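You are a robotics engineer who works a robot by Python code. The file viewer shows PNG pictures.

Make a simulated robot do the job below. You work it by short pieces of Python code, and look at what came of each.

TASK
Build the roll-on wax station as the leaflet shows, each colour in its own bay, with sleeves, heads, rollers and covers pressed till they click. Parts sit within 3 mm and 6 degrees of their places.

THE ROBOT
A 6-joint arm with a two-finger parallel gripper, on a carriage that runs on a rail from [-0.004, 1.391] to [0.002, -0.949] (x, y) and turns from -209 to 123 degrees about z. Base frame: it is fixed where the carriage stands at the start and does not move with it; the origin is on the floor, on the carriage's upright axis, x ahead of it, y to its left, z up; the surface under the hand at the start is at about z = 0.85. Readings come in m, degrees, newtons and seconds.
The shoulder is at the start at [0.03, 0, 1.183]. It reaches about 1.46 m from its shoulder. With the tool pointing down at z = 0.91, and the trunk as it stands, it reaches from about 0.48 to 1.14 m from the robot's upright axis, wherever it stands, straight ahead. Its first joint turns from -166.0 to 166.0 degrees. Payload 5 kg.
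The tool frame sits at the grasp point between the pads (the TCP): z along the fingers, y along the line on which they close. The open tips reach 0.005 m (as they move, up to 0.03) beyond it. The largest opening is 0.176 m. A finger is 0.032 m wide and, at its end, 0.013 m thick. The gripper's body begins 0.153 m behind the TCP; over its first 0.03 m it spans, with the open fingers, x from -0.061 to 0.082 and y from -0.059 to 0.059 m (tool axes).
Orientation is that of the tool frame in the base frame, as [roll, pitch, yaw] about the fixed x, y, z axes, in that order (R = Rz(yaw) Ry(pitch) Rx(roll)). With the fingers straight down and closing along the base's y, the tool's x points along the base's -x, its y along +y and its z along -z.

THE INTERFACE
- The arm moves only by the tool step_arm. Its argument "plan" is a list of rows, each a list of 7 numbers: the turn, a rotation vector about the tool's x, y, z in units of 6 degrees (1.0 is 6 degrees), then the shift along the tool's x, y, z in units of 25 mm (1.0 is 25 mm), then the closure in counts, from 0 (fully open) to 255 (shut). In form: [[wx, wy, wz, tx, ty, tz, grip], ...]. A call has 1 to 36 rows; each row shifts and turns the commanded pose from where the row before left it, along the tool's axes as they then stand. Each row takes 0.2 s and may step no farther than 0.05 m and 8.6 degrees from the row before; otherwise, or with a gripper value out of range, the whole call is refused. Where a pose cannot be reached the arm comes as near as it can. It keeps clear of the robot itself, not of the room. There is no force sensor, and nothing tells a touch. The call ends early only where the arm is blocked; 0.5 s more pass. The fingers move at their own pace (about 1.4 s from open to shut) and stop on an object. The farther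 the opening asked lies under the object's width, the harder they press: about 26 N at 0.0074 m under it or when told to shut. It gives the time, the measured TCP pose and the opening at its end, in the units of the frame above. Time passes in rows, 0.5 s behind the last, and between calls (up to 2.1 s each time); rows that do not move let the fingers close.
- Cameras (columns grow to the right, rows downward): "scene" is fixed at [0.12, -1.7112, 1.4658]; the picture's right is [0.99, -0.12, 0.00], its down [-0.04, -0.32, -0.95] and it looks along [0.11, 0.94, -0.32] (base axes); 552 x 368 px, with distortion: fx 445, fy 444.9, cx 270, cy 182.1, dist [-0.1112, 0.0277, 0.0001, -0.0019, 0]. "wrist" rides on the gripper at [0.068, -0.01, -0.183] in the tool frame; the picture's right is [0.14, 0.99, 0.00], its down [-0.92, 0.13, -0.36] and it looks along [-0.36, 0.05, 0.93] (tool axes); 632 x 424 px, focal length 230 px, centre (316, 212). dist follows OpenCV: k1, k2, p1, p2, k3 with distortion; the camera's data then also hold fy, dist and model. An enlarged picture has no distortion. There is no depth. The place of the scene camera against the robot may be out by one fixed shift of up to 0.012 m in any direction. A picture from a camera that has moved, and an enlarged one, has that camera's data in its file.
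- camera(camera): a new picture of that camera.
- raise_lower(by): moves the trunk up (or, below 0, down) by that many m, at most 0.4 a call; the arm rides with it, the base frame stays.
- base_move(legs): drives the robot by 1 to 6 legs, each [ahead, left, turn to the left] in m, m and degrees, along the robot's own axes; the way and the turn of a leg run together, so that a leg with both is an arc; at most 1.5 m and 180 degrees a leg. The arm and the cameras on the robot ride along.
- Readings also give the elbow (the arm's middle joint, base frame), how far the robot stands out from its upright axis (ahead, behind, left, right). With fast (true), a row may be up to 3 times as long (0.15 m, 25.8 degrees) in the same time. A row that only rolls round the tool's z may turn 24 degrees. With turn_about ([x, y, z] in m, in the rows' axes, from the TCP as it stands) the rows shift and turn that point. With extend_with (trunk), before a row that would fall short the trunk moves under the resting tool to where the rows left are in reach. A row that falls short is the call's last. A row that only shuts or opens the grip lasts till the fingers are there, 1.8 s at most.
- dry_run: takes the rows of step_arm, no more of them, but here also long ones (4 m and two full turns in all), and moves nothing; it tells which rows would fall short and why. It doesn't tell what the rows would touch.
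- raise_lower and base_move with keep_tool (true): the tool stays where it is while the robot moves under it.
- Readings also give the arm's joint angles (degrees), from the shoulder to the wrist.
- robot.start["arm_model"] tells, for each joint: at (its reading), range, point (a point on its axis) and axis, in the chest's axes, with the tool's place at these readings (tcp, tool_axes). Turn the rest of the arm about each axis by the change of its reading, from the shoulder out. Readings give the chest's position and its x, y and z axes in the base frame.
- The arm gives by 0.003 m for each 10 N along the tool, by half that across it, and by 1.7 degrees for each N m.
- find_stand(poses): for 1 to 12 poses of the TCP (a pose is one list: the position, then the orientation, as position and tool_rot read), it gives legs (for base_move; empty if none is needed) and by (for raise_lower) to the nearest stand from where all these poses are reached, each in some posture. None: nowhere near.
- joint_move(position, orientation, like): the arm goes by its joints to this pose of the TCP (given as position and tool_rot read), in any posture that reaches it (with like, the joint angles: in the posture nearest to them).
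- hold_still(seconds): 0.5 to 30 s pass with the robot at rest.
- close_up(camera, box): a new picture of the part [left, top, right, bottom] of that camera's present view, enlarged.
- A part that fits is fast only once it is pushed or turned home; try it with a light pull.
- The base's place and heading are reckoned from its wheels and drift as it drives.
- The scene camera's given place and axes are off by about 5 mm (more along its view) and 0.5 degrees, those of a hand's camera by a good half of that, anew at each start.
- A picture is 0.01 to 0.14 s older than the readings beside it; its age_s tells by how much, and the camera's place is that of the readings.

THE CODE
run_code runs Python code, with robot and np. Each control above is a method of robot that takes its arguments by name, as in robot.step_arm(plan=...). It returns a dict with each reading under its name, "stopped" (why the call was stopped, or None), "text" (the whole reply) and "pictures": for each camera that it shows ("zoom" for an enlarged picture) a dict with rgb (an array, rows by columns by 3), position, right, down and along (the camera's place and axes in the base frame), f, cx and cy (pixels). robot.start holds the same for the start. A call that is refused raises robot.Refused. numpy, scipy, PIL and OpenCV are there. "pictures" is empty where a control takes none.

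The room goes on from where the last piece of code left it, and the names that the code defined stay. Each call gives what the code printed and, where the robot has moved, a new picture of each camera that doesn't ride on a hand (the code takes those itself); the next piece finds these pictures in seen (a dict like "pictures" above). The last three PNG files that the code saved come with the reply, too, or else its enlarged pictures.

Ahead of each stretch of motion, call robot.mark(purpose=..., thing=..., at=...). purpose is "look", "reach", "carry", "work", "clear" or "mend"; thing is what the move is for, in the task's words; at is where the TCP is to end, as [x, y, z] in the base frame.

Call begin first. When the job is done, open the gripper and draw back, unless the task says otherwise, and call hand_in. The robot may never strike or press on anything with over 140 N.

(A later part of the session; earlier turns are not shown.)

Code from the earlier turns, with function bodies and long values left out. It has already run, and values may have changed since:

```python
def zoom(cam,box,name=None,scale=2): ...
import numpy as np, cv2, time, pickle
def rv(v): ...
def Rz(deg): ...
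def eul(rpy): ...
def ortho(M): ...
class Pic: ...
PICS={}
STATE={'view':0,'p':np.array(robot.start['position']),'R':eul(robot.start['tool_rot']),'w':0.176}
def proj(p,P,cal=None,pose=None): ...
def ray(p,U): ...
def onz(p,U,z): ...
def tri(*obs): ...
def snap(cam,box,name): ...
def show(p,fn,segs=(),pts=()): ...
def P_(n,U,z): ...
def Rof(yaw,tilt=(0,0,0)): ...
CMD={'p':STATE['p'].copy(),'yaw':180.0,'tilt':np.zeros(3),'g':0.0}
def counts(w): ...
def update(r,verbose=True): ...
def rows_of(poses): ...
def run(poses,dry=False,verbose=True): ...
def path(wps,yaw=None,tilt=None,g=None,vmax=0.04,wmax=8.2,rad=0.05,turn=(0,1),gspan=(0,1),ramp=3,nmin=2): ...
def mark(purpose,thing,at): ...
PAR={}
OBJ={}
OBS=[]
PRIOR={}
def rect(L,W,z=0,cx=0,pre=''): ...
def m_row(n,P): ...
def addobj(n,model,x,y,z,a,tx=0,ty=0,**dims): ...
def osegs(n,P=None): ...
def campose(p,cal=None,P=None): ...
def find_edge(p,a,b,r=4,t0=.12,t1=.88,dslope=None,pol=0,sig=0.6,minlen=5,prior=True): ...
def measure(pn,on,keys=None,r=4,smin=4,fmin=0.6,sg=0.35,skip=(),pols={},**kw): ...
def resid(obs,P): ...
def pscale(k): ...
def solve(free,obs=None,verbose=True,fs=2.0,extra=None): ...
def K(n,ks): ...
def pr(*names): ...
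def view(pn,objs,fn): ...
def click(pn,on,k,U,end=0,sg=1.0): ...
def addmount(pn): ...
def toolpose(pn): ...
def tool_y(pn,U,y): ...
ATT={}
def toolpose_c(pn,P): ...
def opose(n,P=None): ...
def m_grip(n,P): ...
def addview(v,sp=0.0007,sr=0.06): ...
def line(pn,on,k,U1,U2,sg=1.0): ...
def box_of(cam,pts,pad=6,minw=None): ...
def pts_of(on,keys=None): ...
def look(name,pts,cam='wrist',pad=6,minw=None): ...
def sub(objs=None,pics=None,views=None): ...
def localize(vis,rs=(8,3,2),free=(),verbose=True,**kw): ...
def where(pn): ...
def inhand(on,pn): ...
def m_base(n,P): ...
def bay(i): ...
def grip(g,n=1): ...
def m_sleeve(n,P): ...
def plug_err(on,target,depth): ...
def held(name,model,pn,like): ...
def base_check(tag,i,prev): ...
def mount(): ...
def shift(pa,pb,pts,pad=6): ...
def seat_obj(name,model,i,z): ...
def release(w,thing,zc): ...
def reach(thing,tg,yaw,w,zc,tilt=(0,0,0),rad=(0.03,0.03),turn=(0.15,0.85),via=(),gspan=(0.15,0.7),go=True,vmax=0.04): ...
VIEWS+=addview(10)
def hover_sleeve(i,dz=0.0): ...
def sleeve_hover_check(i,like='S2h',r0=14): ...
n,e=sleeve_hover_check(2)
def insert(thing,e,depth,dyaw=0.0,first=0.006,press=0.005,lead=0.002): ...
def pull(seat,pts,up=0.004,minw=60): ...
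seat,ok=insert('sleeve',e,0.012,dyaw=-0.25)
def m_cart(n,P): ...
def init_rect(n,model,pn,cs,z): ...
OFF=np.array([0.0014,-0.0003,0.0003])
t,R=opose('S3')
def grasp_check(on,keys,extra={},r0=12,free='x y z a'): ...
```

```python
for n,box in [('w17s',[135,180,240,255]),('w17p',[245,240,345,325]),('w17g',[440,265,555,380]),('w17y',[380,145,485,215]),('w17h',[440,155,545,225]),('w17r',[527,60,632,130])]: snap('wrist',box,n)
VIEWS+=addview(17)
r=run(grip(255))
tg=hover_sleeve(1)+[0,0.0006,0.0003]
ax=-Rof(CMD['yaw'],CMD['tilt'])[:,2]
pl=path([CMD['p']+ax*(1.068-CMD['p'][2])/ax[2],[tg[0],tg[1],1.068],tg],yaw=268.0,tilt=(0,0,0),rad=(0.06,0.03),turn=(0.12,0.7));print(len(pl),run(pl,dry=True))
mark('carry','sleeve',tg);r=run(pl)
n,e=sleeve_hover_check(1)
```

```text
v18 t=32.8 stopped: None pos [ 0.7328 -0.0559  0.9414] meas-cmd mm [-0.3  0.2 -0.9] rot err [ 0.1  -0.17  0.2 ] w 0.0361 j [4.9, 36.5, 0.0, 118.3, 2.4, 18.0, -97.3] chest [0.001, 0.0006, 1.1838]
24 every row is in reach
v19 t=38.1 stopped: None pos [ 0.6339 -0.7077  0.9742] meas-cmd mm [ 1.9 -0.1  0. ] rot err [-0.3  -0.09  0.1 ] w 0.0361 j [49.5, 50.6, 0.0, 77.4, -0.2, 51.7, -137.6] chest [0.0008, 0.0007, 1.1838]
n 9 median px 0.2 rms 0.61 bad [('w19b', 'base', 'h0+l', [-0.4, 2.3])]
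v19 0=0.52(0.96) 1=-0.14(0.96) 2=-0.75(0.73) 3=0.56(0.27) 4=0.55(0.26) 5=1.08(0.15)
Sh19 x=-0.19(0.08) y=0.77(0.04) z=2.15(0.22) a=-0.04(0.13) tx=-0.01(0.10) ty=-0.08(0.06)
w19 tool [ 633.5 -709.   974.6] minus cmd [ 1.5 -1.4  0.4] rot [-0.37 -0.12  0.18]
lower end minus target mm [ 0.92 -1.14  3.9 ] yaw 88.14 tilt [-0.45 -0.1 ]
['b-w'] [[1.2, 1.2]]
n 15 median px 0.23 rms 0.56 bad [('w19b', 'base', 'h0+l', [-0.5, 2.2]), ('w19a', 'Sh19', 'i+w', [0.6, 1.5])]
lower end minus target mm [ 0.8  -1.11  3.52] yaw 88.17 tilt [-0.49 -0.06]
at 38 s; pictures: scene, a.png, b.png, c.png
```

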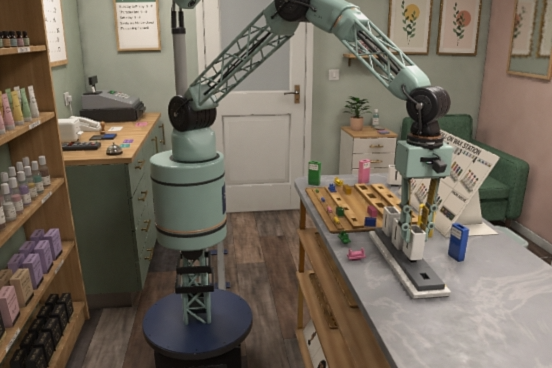

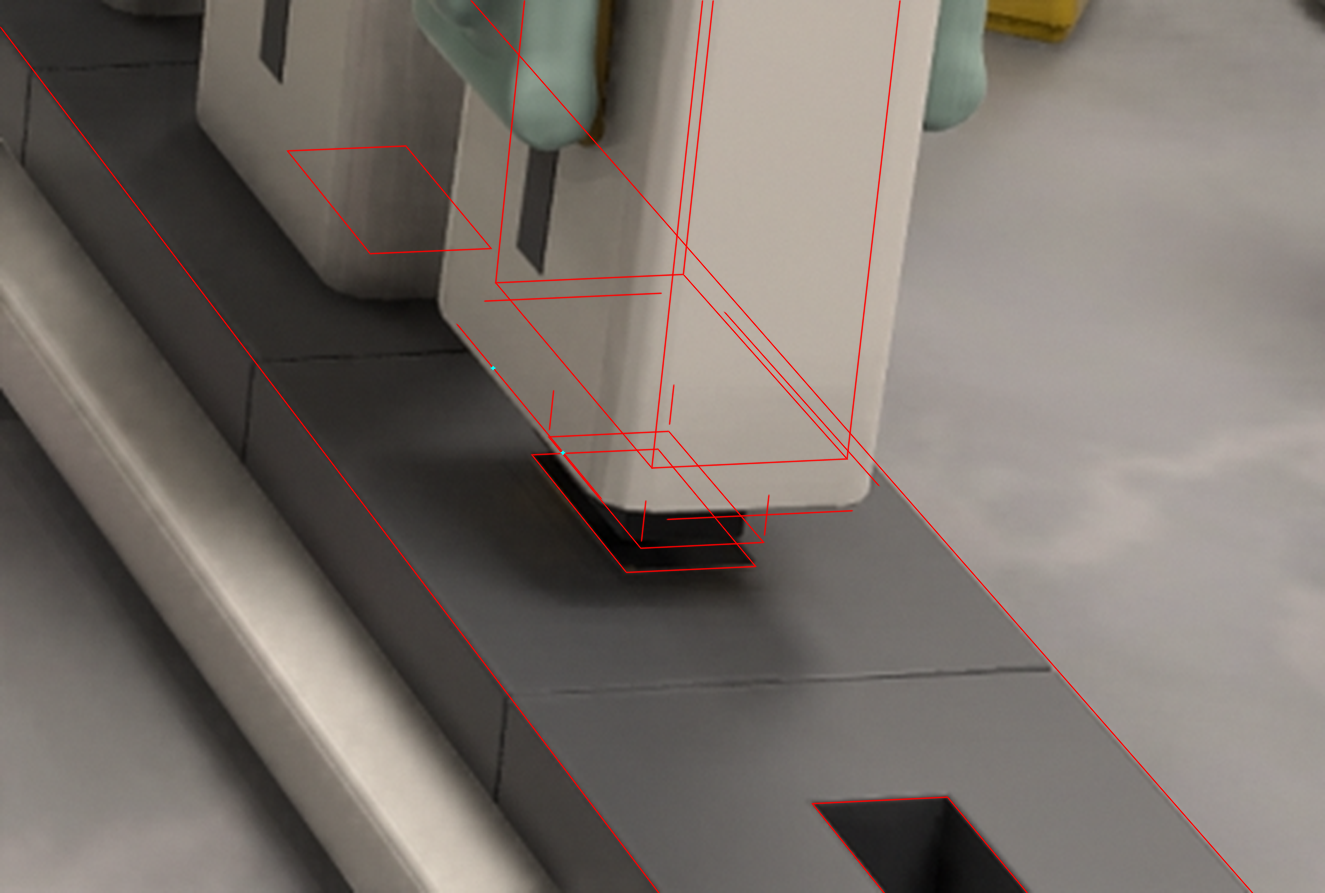

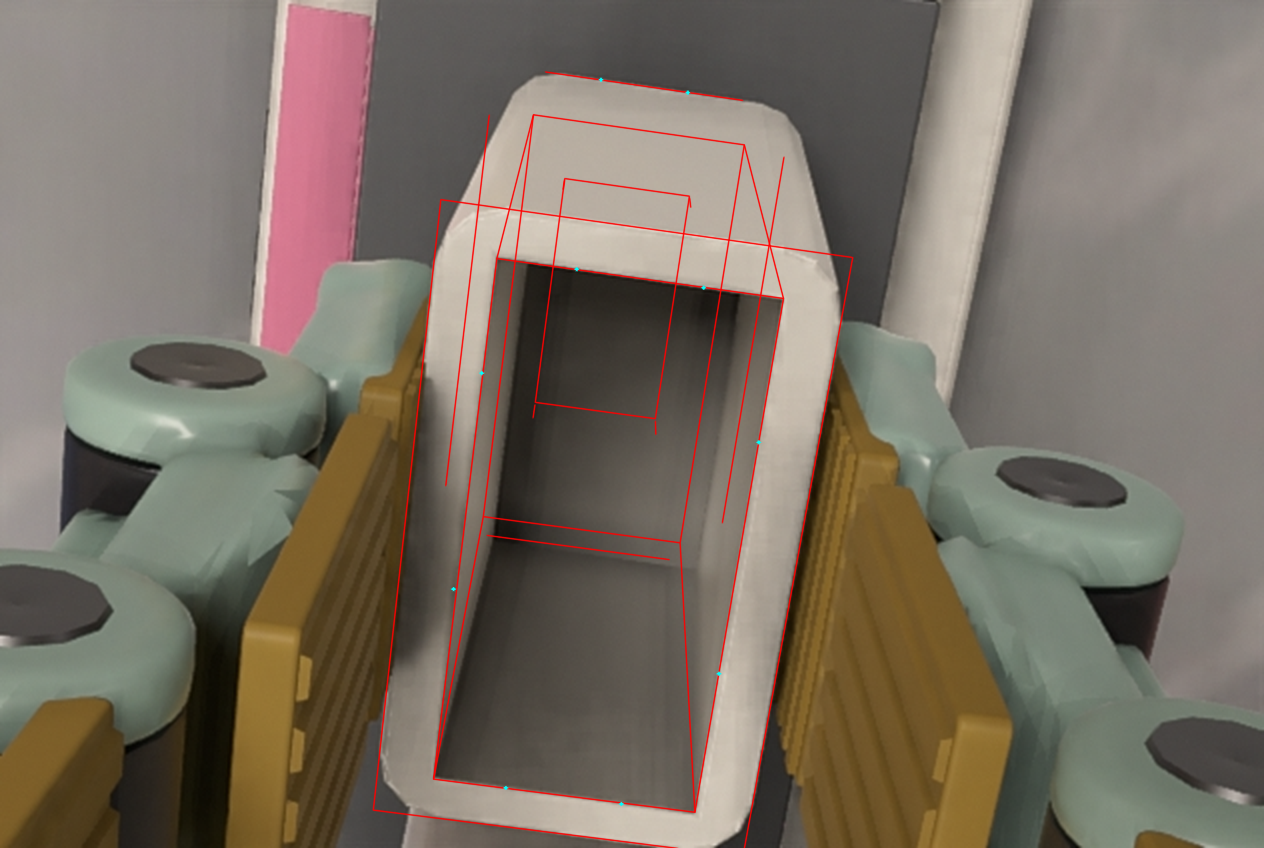

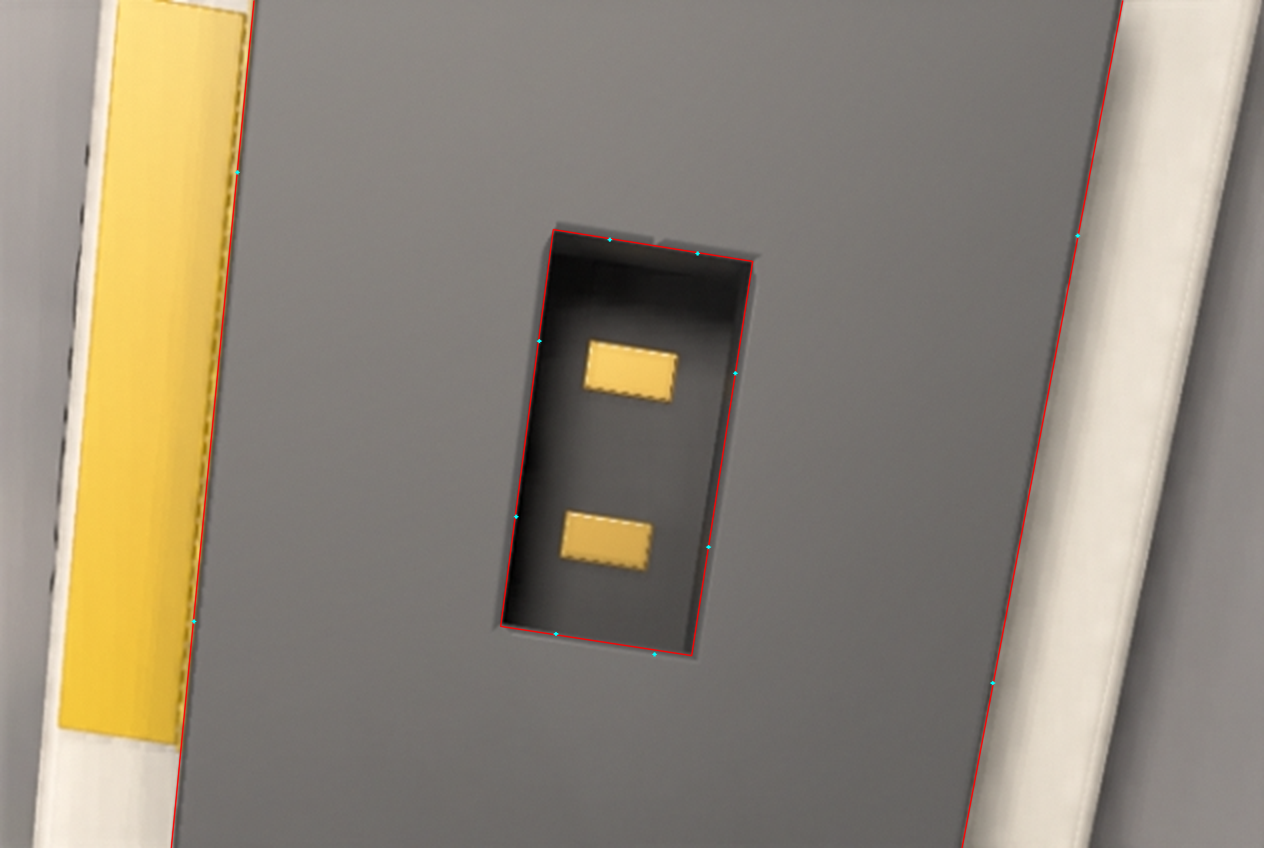

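```python
def osegs(n,P=None):
    P=PAR if P is None else P
    t,R=opose(n,P);return {k:(t+R@v[0],t+R@v[1])+tuple(v[2:]) for k,v in OBJ[n](n,P).items()}
def sil(C,s):
    A,B=s[:2]
    if len(s)<3:return A,B
    u=(B-A)/np.linalg.norm(B-A);v=(A-C)-((A-C)@u)*u;D=np.linalg.norm(v);v/=D;n=np.cross(v,u);r=s[2]
    o=r*(n*np.sqrt(max(0,1-(r/D)**2)))-v*r*r/D;return A+o,B+o
def pts_of(on,keys=None): return np.array([x for k,s in osegs(on).items() if keys is None or any(k.startswith(q) for q in keys) for x in s[:2]])
def measure(pn,on,keys=None,r=4,smin=4,fmin=0.6,sg=0.35,skip=(),**kw):
    p=PICS[pn];S=osegs(on);out=[];C,R=campose(p)
    OBS[:]=[o for o in OBS if not(o['p']==pn and o['o']==on and (keys is None or any(o['k'].startswith(x) for x in keys)))]
    for k,s in S.items():
        if keys is not None and not any(k.startswith(x) for x in keys):continue
        if any(k.startswith(x) for x in skip):continue
        A,B=sil(C,s)
        if min((A-C)@R[:,2],(B-C)@R[:,2])<0.02:continue
        a,b=proj(p,[A,B]);e=find_edge(p,a,b,r=r,**kw)
        if e is None or e[1]<smin or e[2]<fmin:continue
        OBS.append(dict(p=pn,o=on,k=k,uv=e[0],s=e[1],sg=sg));out.append(k)
    return out
def resid(obs,P):
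    segs={o:osegs(o,P) for o in set(x['o'] for x in obs)};poses={};out=np.zeros((len(obs),2))
    for i,o in enumerate(obs):
        p=PICS[o['p']];key=(p.cam,p.view)
        if key not in poses:poses[key]=campose(p,P=P)
        C,R=poses[key];A,B=sil(C,segs[o['o']][o['k']]);a=(A-C)@R;b=(B-C)@R;uv=o['uv']
        if o.get('pt'): out[i]=np.array([p.f*a[0]/a[2]+p.cx,p.f*a[1]/a[2]+p.cy])-uv;continue
        n0=a[1]*b[2]-a[2]*b[1];n1=a[2]*b[0]-a[0]*b[2];n2=a[0]*b[1]-a[1]*b[0]
        out[i]=(n0*(uv[:,0]-p.cx)+n1*(uv[:,1]-p.cy)+n2*p.f)/np.hypot(n0,n1)
    return out
def view(pn,objs,fn,keys=None):
    C,R=campose(PICS[pn]);segs=[sil(C,s) for o in objs for k,s in osegs(o).items() if keys is None or any(k.startswith(q) for q in keys)]
    segs=[s for s in segs if min((s[0]-C)@R[:,2],(s[1]-C)@R[:,2])>0.02]
    show(pn,fn,segs,[u for o in OBS if o['p']==pn for u in np.atleast_2d(o['uv'])])
def corner_sils(L,W,r,z0,z1):
    """upright rounded corners; key s<sx><sy><side>, side l or r as seen from the camera"""
    d={}
    for sx in'+-':
        for sy in'+-':
            A=np.array([(L/2-r)*int(sx+'1'),(W/2-r)*int(sy+'1'),z0]);B=np.r_[A[:2],z1]
            d['s'+sx+sy+'l']=(A,B,r);d['s'+sx+sy+'r']=(A,B,-r)
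    return d
_ms=m_sleeve
def m_sleeve2(n,P):
    d=_ms(n,P);d.update(corner_sils(P['S.Ls'],P['S.Ws'],P['S.r'],-0.002,-P['S.H']+0.002));return d
for k,v in OBJ.items():
    if v is _ms: OBJ[k]=m_sleeve2
m_sleeve=m_sleeve2
PAR.update({'S.r':0.006,'S.Ls':0.0597,'S.Ws':0.0358,'S.D':0.067})
def outer_sils(pn,on):
    p=PICS[pn];C,R=campose(p);S={k:s for k,s in osegs(on).items() if k[0]=='s' and len(s)==3};t=opose(on)[0]
    n=np.cross(t-C,opose(on)[1][:,2]);n/=np.linalg.norm(n)
    def ang(k):
        q=sil(C,S[k])[0]-C;h=q-(q@opose(on)[1][:,2])*opose(on)[1][:,2];return h@n/np.linalg.norm(h)
    ks=sorted(S,key=ang);return [ks[0],ks[-1]]
print(outer_sils('w4d','S2h'),outer_sils('s4b','S2h'))
print(measure('w4d','S2h',outer_sils('w4d','S2h'),r=4,t0=.45,t1=.95),measure('s4b','S2h',outer_sils('s4b','S2h'),r=3,t0=.5,t1=.95,smin=2))
solve(K('S','Ls Ws'),sub(['S2h']));pr('S');print([(o['k'],np.round(x,1)) for o,x in zip(sub(['S2h']),resid(sub(['S2h']),PAR)) if o['k'][0]=='s'])
PRIOR['S2h.tx']=(0,1.5);PRIOR['S2h.ty']=(0,1.5);PRIOR['S2h.y']=(0,0.001);PRIOR['S2h.a']=(0,0.5)
for k in 'y a tx ty'.split():PRIOR[n+'.'+k]=PRIOR['S2h.'+k]
OBS[:]=[o for o in OBS if o['p']!='s19b']
for rr in(10,3):
    print(measure('w19a',n,outer_sils('w19a',n),r=rr,t0=.45,t1=.95));solve(K(n,'x y z a tx ty'),sub([n]))
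e=plug_err(n,bay(1),0.088)
print(measure('s19b',n,['p+l','q+w','q+l','b-w','b+l'],r=2,smin=1.5),measure('s19b',n,outer_sils('s19b',n),r=3,t0=.5,t1=.95,smin=2),np.round(resid(sub(pics=['s19b']),PAR),1).tolist())
solve(addview(19)+K(n,'x y z a tx ty'),sub(views=[19])+sub(pics=['s19b']));e=plug_err(n,bay(1),0.088);pr(n)
view('s19b',[n,'base'],'a.png',['p','q','b','h']+outer_sils('s19b',n));view('w19a',[n],'b.png',['i','b+l','f']+outer_sils('w19a',n))
```

```text
['s+-l', 's++r'] ['s--l', 's++r']
['s++r', 's+-l'] ['s++r']
n 16 median px 0.16 rms 0.43 bad [('s4a', 'S2h', 'i+w', [1.6, 0.7])]
S L=50.95(0.05) W=25.10(0.04) Lo=59.63(0.07) Wo=35.85(0.13) H=75.85(0.16) D=67.00 PH=12.13(0.14) PL=30.00 PW=16.00 Lb=59.67(0.18) Wb=35.80 r=6.00 Ls=58.86(0.43) Ws=36.38(0.19)
[('s++r', array([ 0.4, -0.2])), ('s+-l', array([ 0.1, -0.3])), ('s++r', array([-0.3, -0.6]))]
['s++r', 's+-l']
n 7 median px 0.08 rms 0.34 bad []
['s++r', 's+-l']
n 7 median px 0.08 rms 0.33 bad []
lower end minus target mm [-1.65 -1.06  3.76] yaw 88.17 tilt [-0.41  1.58]
['b-w', 'b+l', 'q+w', 'q+l'] ['s++r', 's--l'] [[-1.1, -1.2], [-1.7, -2.1], [-1.5, -1.5], [-0.7, -0.0], [-0.0, -0.1], [0.8, 0.7]]
n 22 median px 0.2 rms 0.53 bad [('w19b', 'base', 'h0+l', [-0.1, 2.5])]
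lower end minus target mm [-1.82 -1.01  4.4 ] yaw 88.34 tilt [-0.31  1.69]
Sh19 x=-0.13(0.06) y=0.83(0.04) z=2.33(0.14) a=0.13(0.11) tx=-1.81(0.06) ty=-0.04(0.05)
at 38 s; pictures: a.png, b.png
```

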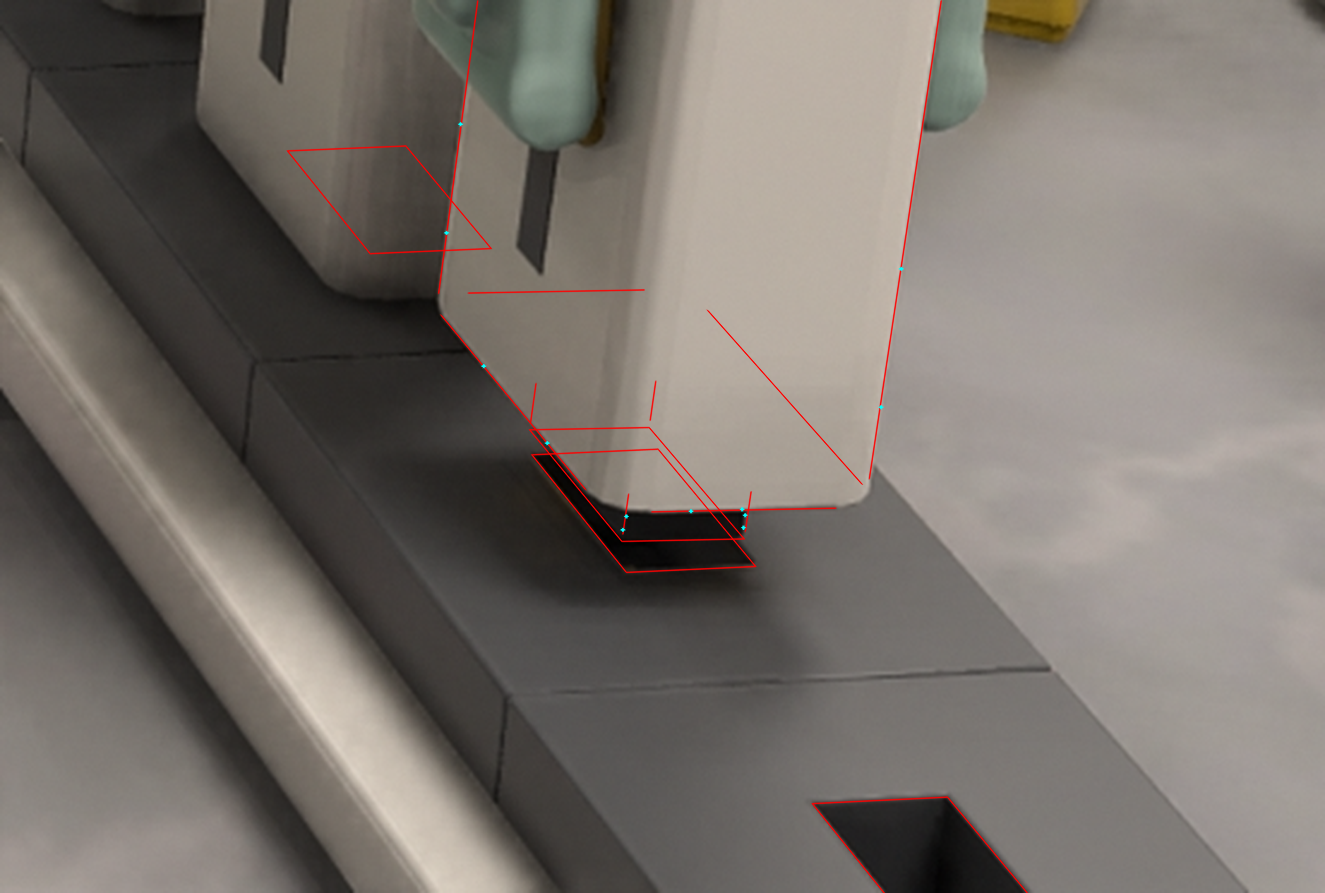

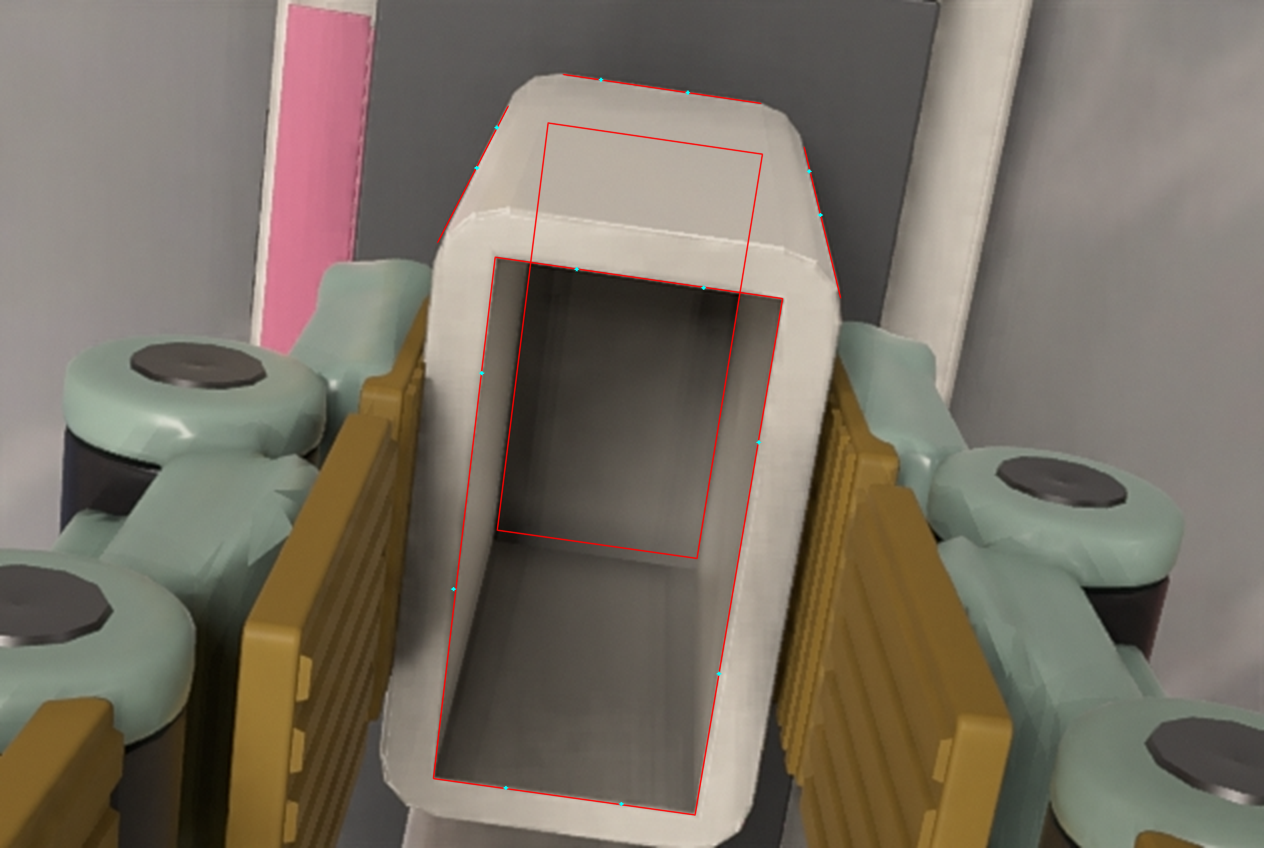

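```python
PAR['S.D']=0.064
def aligned_cmd(on,target,depth,dz,yaw=None,tilt_min=0.5):
    t,R=opose(on);q=t+R@[0,0,-depth];yaw=PAR['base.a'] if yaw is None else yaw
    dy=(yaw-np.degrees(np.arctan2(R[1,0],R[0,0]))+90)%180-90;tl=-np.degrees([-R[1,2],R[0,2],0])
    if np.linalg.norm(tl)<tilt_min: tl=np.zeros(3)
    tt,_=toolpose_c(ATT[on],PAR);Q=rv(np.radians(tl))@Rz(dy)
    new=np.array(target)+[0,0,dz]+Q@(tt-q)
    return CMD['p']+new-tt,CMD['yaw']+dy,CMD['tilt']+tl
def goto(p,yaw,tilt,n=2,g=None):
    g=CMD['g'] if g is None else g
    return [(CMD['p']+(p-CMD['p'])*a,CMD['yaw']+(yaw-CMD['yaw'])*a,CMD['tilt']+(np.array(tilt)-CMD['tilt'])*a,g) for a in np.linspace(0,1,n+1)[1:]]
def sleeve_hover_check(i,like='S2h',r0=14):
    V=STATE['view'];tag=str(V);snap('wrist',None,'w'+tag);n='Sh'+tag;held(n,m_sleeve,'w'+tag,like)
    look('w%sa'%tag,np.r_[pts_of(n,['i','b+l'])]);vis={}
    if i>=1: look('w%sb'%tag,pts_of('base',['h%d'%(i-1)]),minw=100);vis['w%sb'%tag]={'base':['h%d'%(i-1),'e%d'%(i-1)]}
    if i<=1: look('w%sd'%tag,pts_of('base',['end-']),minw=100);vis['w%sd'%tag]={'base':['end-','e0']}
    sn='s%sb'%tag;look(sn,[bay(i),bay(i)+[0,0,0.02]],'scene',minw=60)
    localize(vis,rs=(r0,5,2))
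    for rr in(12,3):
        measure('w%sa'%tag,n,['i','b+l'],r=rr);solve(K(n,'x y z a'),sub([n]),verbose=False)
        measure('w%sa'%tag,n,outer_sils('w%sa'%tag,n),r=rr,t0=.45,t1=.95);solve(K(n,'x y z a tx ty'),sub([n]),verbose=False)
    pr(n);where('w'+tag);e=plug_err(n,bay(i),0.088)
    print(measure(sn,n,['b+l','q+w','q+l','b-w'],r=3,smin=1.5),measure(sn,n,outer_sils(sn,n),r=3,t0=.5,t1=.95,smin=2),np.round(resid(sub(pics=[sn]),PAR),1).tolist())
    solve(addview(V)+K(n,'x y z a tx ty'),sub(views=[V])+sub(pics=[sn]));e=plug_err(n,bay(i),0.088)
    view(sn,[n,'base'],'a.png',['p','q','b','h']+outer_sils(sn,n));view('w%sa'%tag,[n],'b.png',['i','b+l','f']+outer_sils('w%sa'%tag,n));view(list(vis)[0],['base'],'c.png');return n,e
r=run(goto(*aligned_cmd(n,bay(1),0.088,0.002),n=2))
n,e=sleeve_hover_check(1,like=n)
```

```text
v20 t=38.9 stopped: None pos [ 0.6327 -0.707   0.9708] meas-cmd mm [ 1.4  0.1 -1. ] rot err [ 0.12  0.07 -0.11] w 0.0361 j [50.1, 50.4, 0.0, 78.3, 2.0, 50.6, -139.1] chest [0.0011, 0.0005, 1.1838]
n 9 median px 0.17 rms 0.57 bad [('w20b', 'base', 'h0+l', [-0.6, 2.2])]
v20 0=0.65(0.96) 1=-0.21(0.96) 2=-0.66(0.71) 3=0.42(0.26) 4=0.96(0.26) 5=1.61(0.15)
Sh20 x=-0.23(0.07) y=0.80(0.04) z=2.07(0.18) a=-0.03(0.15) tx=-1.66(0.08) ty=-0.08(0.06)
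w20 tool [ 631.9 -708.2  972.7] minus cmd [ 0.7 -1.1  0.9] rot [ 0.16 -0.04 -0.12]
lower end minus target mm [-0.67  1.1   1.95] yaw 87.65 tilt [ 0.45 -0.07]
['b-w', 'b+l'] ['s++r', 's--l'] [[0.2, 0.1], [-0.5, -1.4], [0.2, 0.0], [0.8, 0.7]]
n 20 median px 0.14 rms 0.51 bad [('w20b', 'base', 'h0+l', [-0.4, 2.3]), ('w20a', 'Sh20', 'i+w', [-0.1, 1.8])]
lower end minus target mm [-0.82  1.13  2.11] yaw 87.84 tilt [ 0.47 -0.03]
at 39 s; pictures: scene, a.png, b.png, c.png
```

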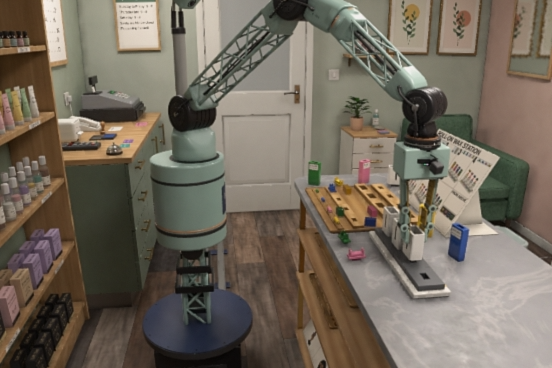

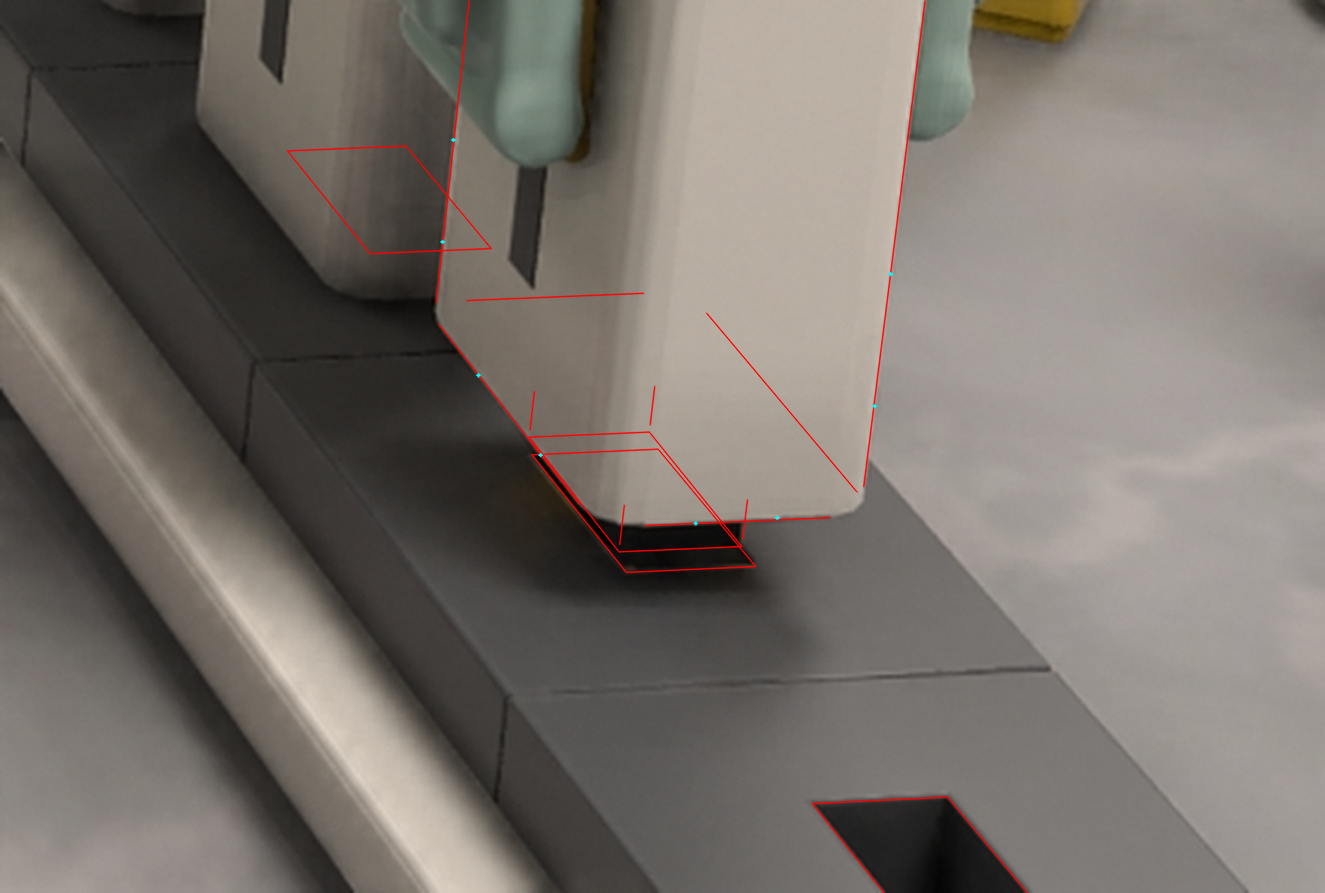

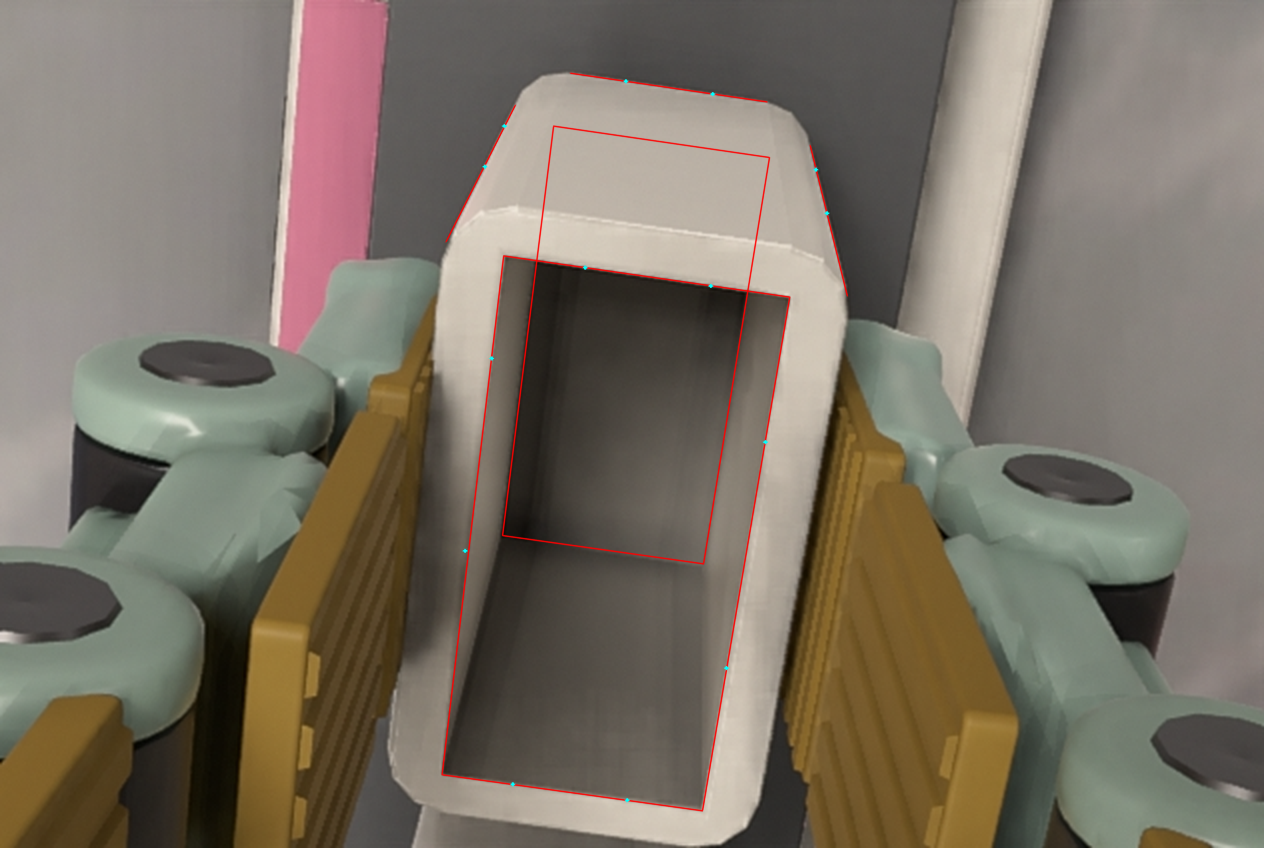

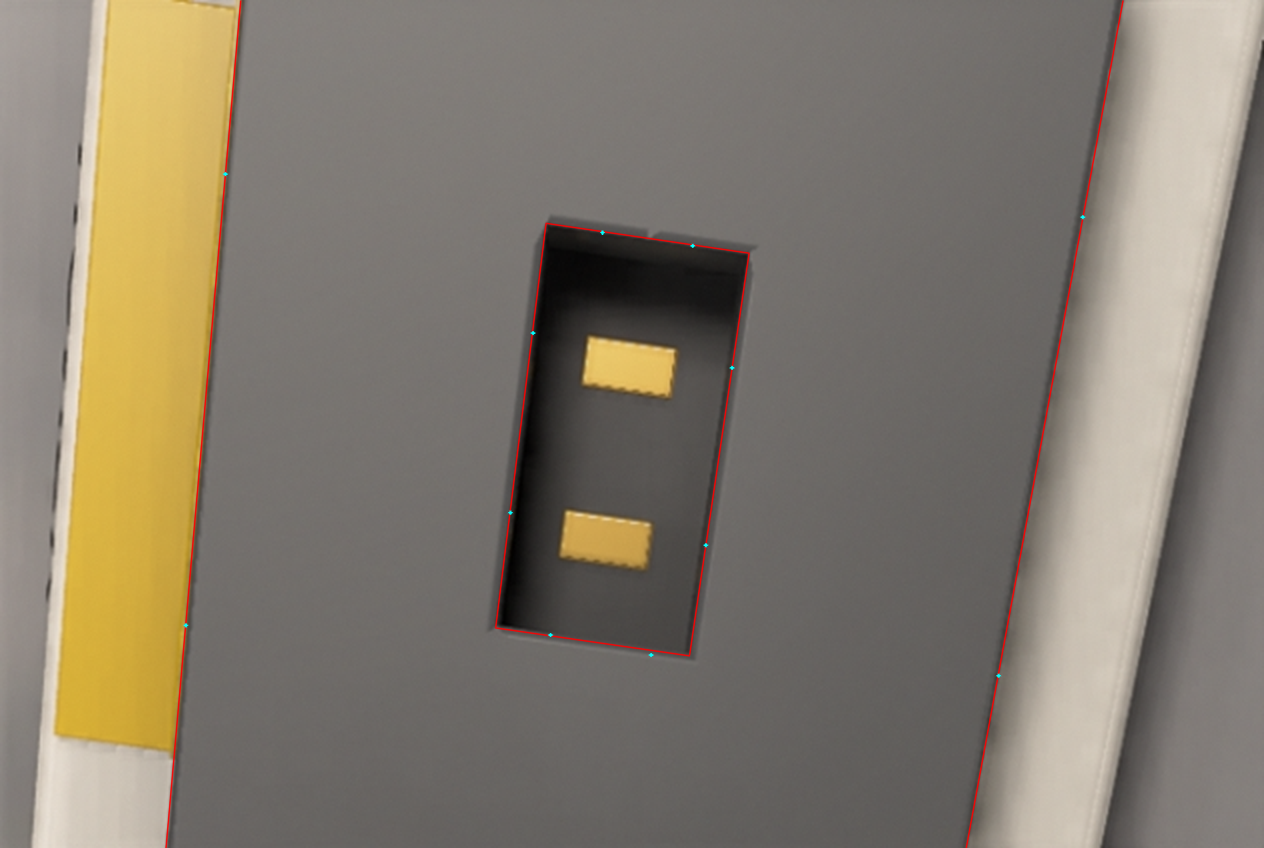

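```python
seat,ok=insert('sleeve',e*[0.9,0.9,1],0.012,dyaw=0.2,lead=0.0013)
seat_obj('SB1',m_sleeve,1,PAR['base.z']+0.076)
if ok: pull(seat,pts_of('SB1',['b-l','i-l']));view('sp%db'%(STATE['view']-1),['SB1'],'a.png',['i','b-l','b+w'])
```

```text
v21 t=39.9 stopped: None pos [ 0.6333 -0.7089  0.9633] meas-cmd mm [ 1.3 -0.8 -0.4] rot err [0.04 0.28 0.09] w 0.0361 j [50.1, 51.0, 0.0, 78.0, 1.9, 50.5, -139.5] chest [0.0009, 0.0005, 1.1838]
v22 t=41.0 stopped: None pos [ 0.6322 -0.7093  0.9581] meas-cmd mm [ 0.2 -1.2  5.4] rot err [-0.16  0.29  0.09] w 0.0361 j [50.0, 51.3, 0.0, 78.2, 1.6, 49.9, -139.3] chest [0.0004, 0.001, 1.1839]
v23 t=41.8 stopped: None pos [ 0.6322 -0.7093  0.9582] meas-cmd mm [ 0.2 -1.2 -3.5] rot err [-0.16  0.29  0.09] w 0.0361 j [50.0, 51.1, 0.0, 78.5, 1.6, 49.7, -139.3] chest [0.0011, 0.0002, 1.1836]
under pull: shift mm (right, up) (array([-0.  ,  0.02]), 1.0) reading dz 0.1
at 42 s; pictures: scene, a.png
```

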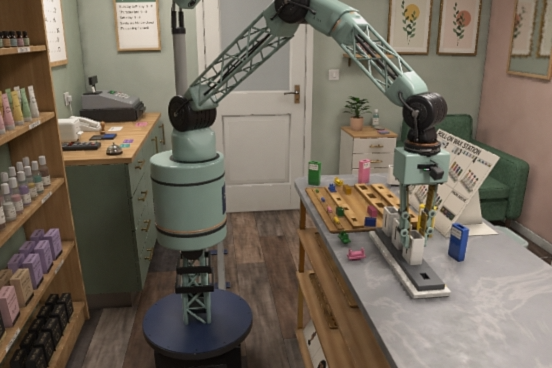

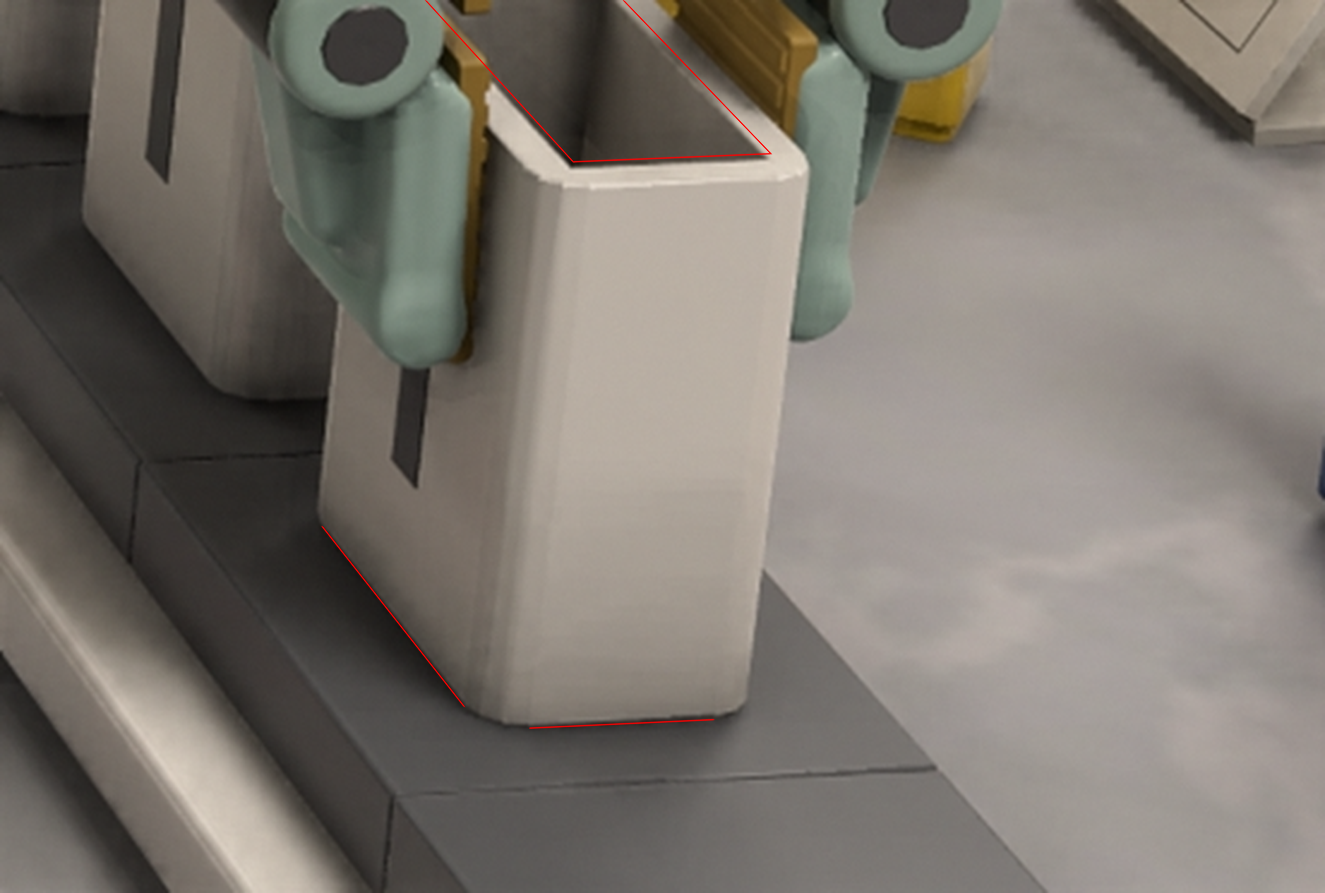

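```python
OBS[:]=[o for o in OBS if not(PICS[o['p']].view in(19,20) or o['o'] in('Sh19','Sh20'))]
for rr in(6,2): print(measure('w17s','S4',['i'],r=rr));solve(K('S4','x y z a'),sub(['S4']))
pr('S4')
release(0.058,'sleeve',1.02)
t,R=opose('S4');r=reach('sleeve',t+[0,0,-0.002]-OFF,180+PAR['S4.a'],0.056,1.035,via=[[0.76,-0.17,1.035]],rad=(0.03,0.15,0.035))
grasp_check('S4',['i'],[('rowS',['h3'])],free='x y z a')
```

```text
['i+w', 'i-l', 'i-w', 'i+l']
n 12 median px 0.15 rms 0.18 bad []
['i+w', 'i-l', 'i-w', 'i+l']
n 12 median px 0.15 rms 0.18 bad []
S4 x=865.45(0.08) y=-12.64(0.07) z=938.20(0.10) a=-13.60(0.15) tx=0.00 ty=0.00
v24 t=42.6 stopped: None pos [ 0.6327 -0.7077  0.9615] meas-cmd mm [ 0.7  0.4 -0.2] rot err [-0.18 -0.31  0.19] w 0.0577 j [50.1, 50.9, 0.0, 78.6, 2.0, 49.6, -139.6] chest [0.0009, 0.0006, 1.1838]
v25 t=48.1 stopped: None pos [ 0.8646 -0.0106  0.936 ] meas-cmd mm [0.5 1.7 0.1] rot err [-0.17  0.14  0.1 ] w 0.0566 j [0.7, 46.1, 0.0, 94.0, -0.2, 40.1, 12.9] chest [0.0007, 0.0006, 1.1838]
n 4 median px 0.1 rms 0.11 bad []
v25 0=-0.20(0.97) 1=0.04(0.98) 2=0.05(0.98) 3=-0.04(0.25) 4=0.09(0.25) 5=0.54(0.33)
n 16 median px 0.15 rms 0.26 bad []
['i+w', 'i-l', 'i-w', 'i+l']
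S4 x=865.25(0.03) y=-12.76(0.02) z=938.40(0.05) a=-13.66(0.09) tx=0.00 ty=0.00
w25 tool [863.7 -11.8 935.5] minus cmd [-0.3  0.5 -0.4] rot [-0.21  0.21  0.09]
S4 in hand frame mm [-1.7  0.6  2.9] yaw 179.85 tilt [-0.25  0.15]
at 48 s; pictures: scene, a.png, b.png
```

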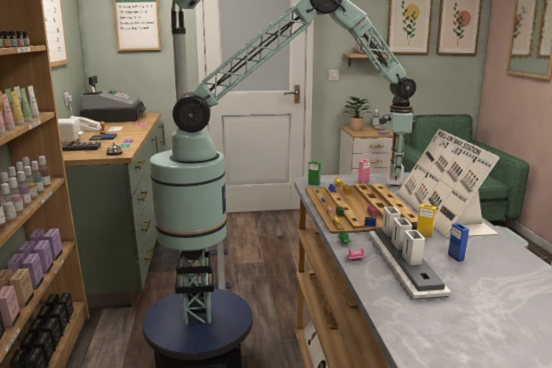

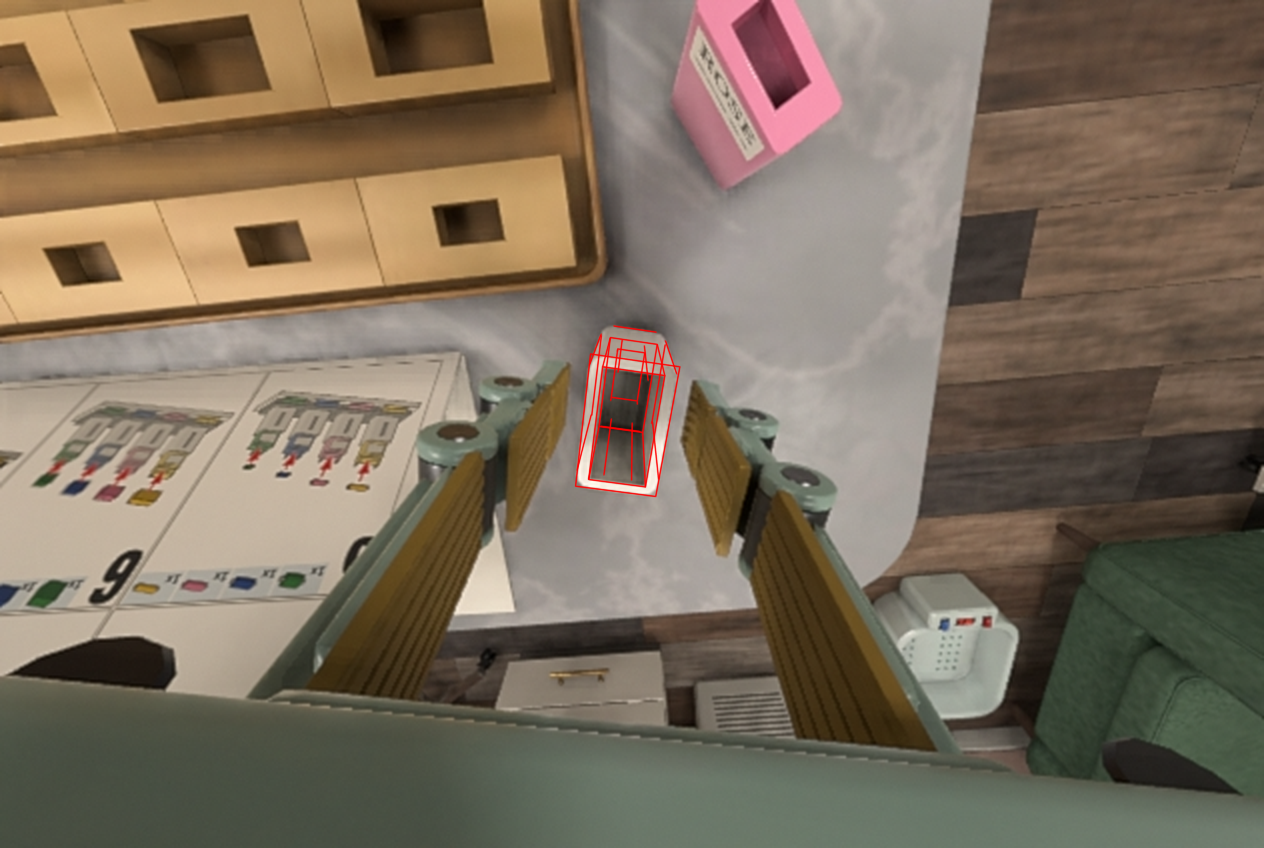

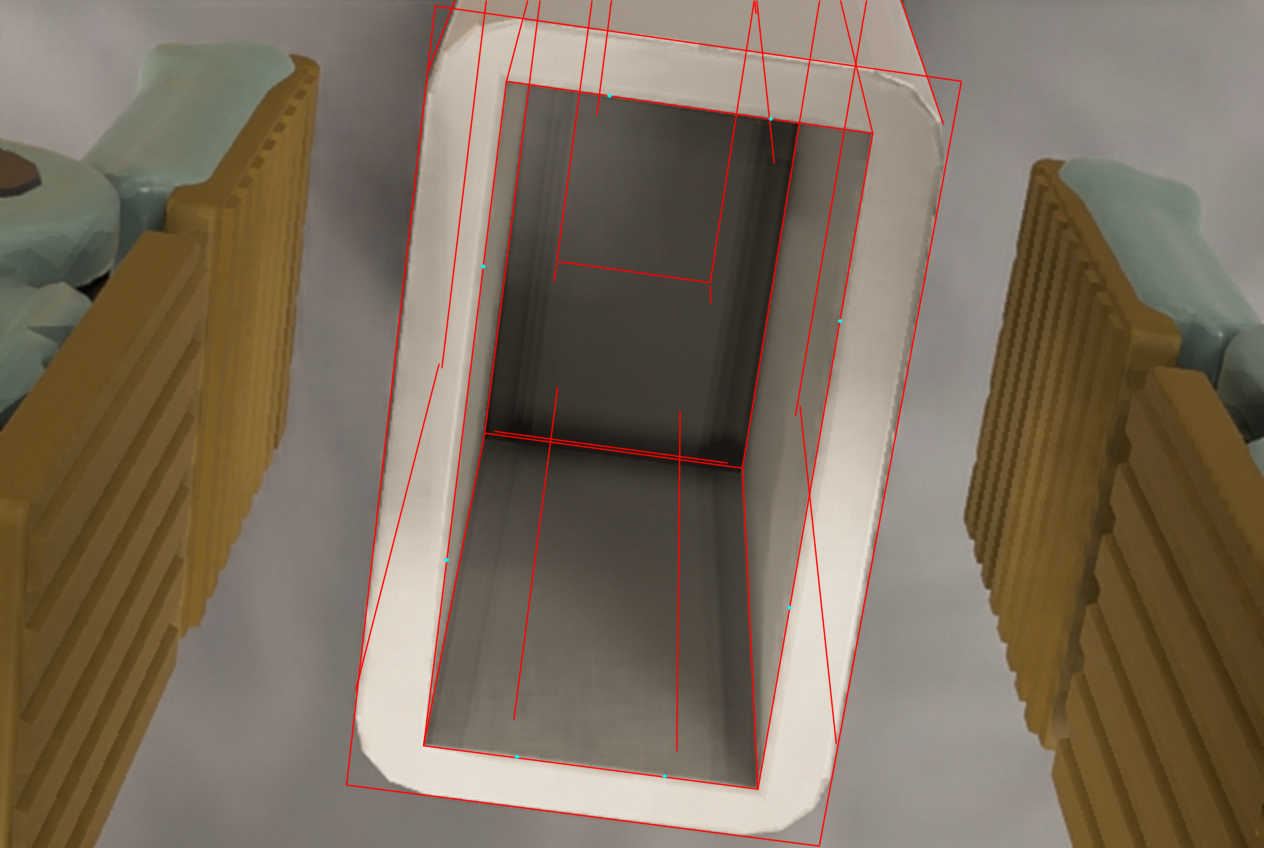

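```python
snap('wrist',[325,0,440,100],'w25p');snap('wrist',[105,90,260,150],'w25s')
localize({'w25x0':{'rowS':['h3']},'w25s':{'rowS':['h2','h3']},'w25a':{'S4':['i']}},rs=(3,2));VIEWS+=addview(25)
r=run(grip(255))
tg=hover_sleeve(0)+[0,-0.0005,0.0]
r=reach('sleeve',tg,268.05,None,1.068,via=[[0.76,-0.17,1.068]],rad=(0.05,0.15,0.03))
n,e=sleeve_hover_check(0)
```

```text
n 16 median px 0.06 rms 0.11 bad []
v25 0=0.13(0.46) 1=-0.14(0.65) 2=0.23(0.31) 3=-0.08(0.15) 4=0.03(0.10) 5=0.68(0.09)
v26 t=48.8 stopped: None pos [ 0.8645 -0.0107  0.9356] meas-cmd mm [ 0.4  1.6 -0.3] rot err [-0.07  0.12  0.1 ] w 0.036 j [0.7, 46.1, 0.0, 94.1, -0.2, 39.9, 12.8] chest [0.0009, 0.0006, 1.1838]
v27 t=54.9 stopped: None pos [ 0.6317 -0.797   0.9732] meas-cmd mm [ 2.6 -0.3 -0.7] rot err [-0.09  0.3   0.05] w 0.036 j [52.9, 56.8, 0.0, 63.1, -0.2, 60.2, -141.0] chest [0.0007, 0.0007, 1.1838]
n 3 median px 0.15 rms 0.16 bad []
v27 0=0.32(0.97) 1=-0.15(0.97) 2=-0.56(0.95) 3=0.32(0.27) 4=0.45(0.27) 5=0.38(0.25)
Sh27 x=-2.07(0.07) y=-0.04(0.04) z=2.50(0.18) a=0.04(0.14) tx=0.06(0.08) ty=0.21(0.06)
w27 tool [ 631.6 -797.   974.4] minus cmd [ 2.5 -0.3  0.5] rot [-0.03  0.1   0.19]
lower end minus target mm [0.95 1.79 3.97] yaw 88.27 tilt [0.18 0.03]
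['b-w', 'b+l', 'q+l'] ['s++r', 's--l'] [[-0.4, -0.4], [0.5, -0.0], [1.6, 2.0], [-1.3, -1.4], [-0.3, -0.5]]
n 15 median px 0.24 rms 0.37 bad []
lower end minus target mm [1.15 1.64 3.96] yaw 88.35 tilt [ 0.13 -0.07]
at 55 s; pictures: scene, a.png, b.png, c.png
```

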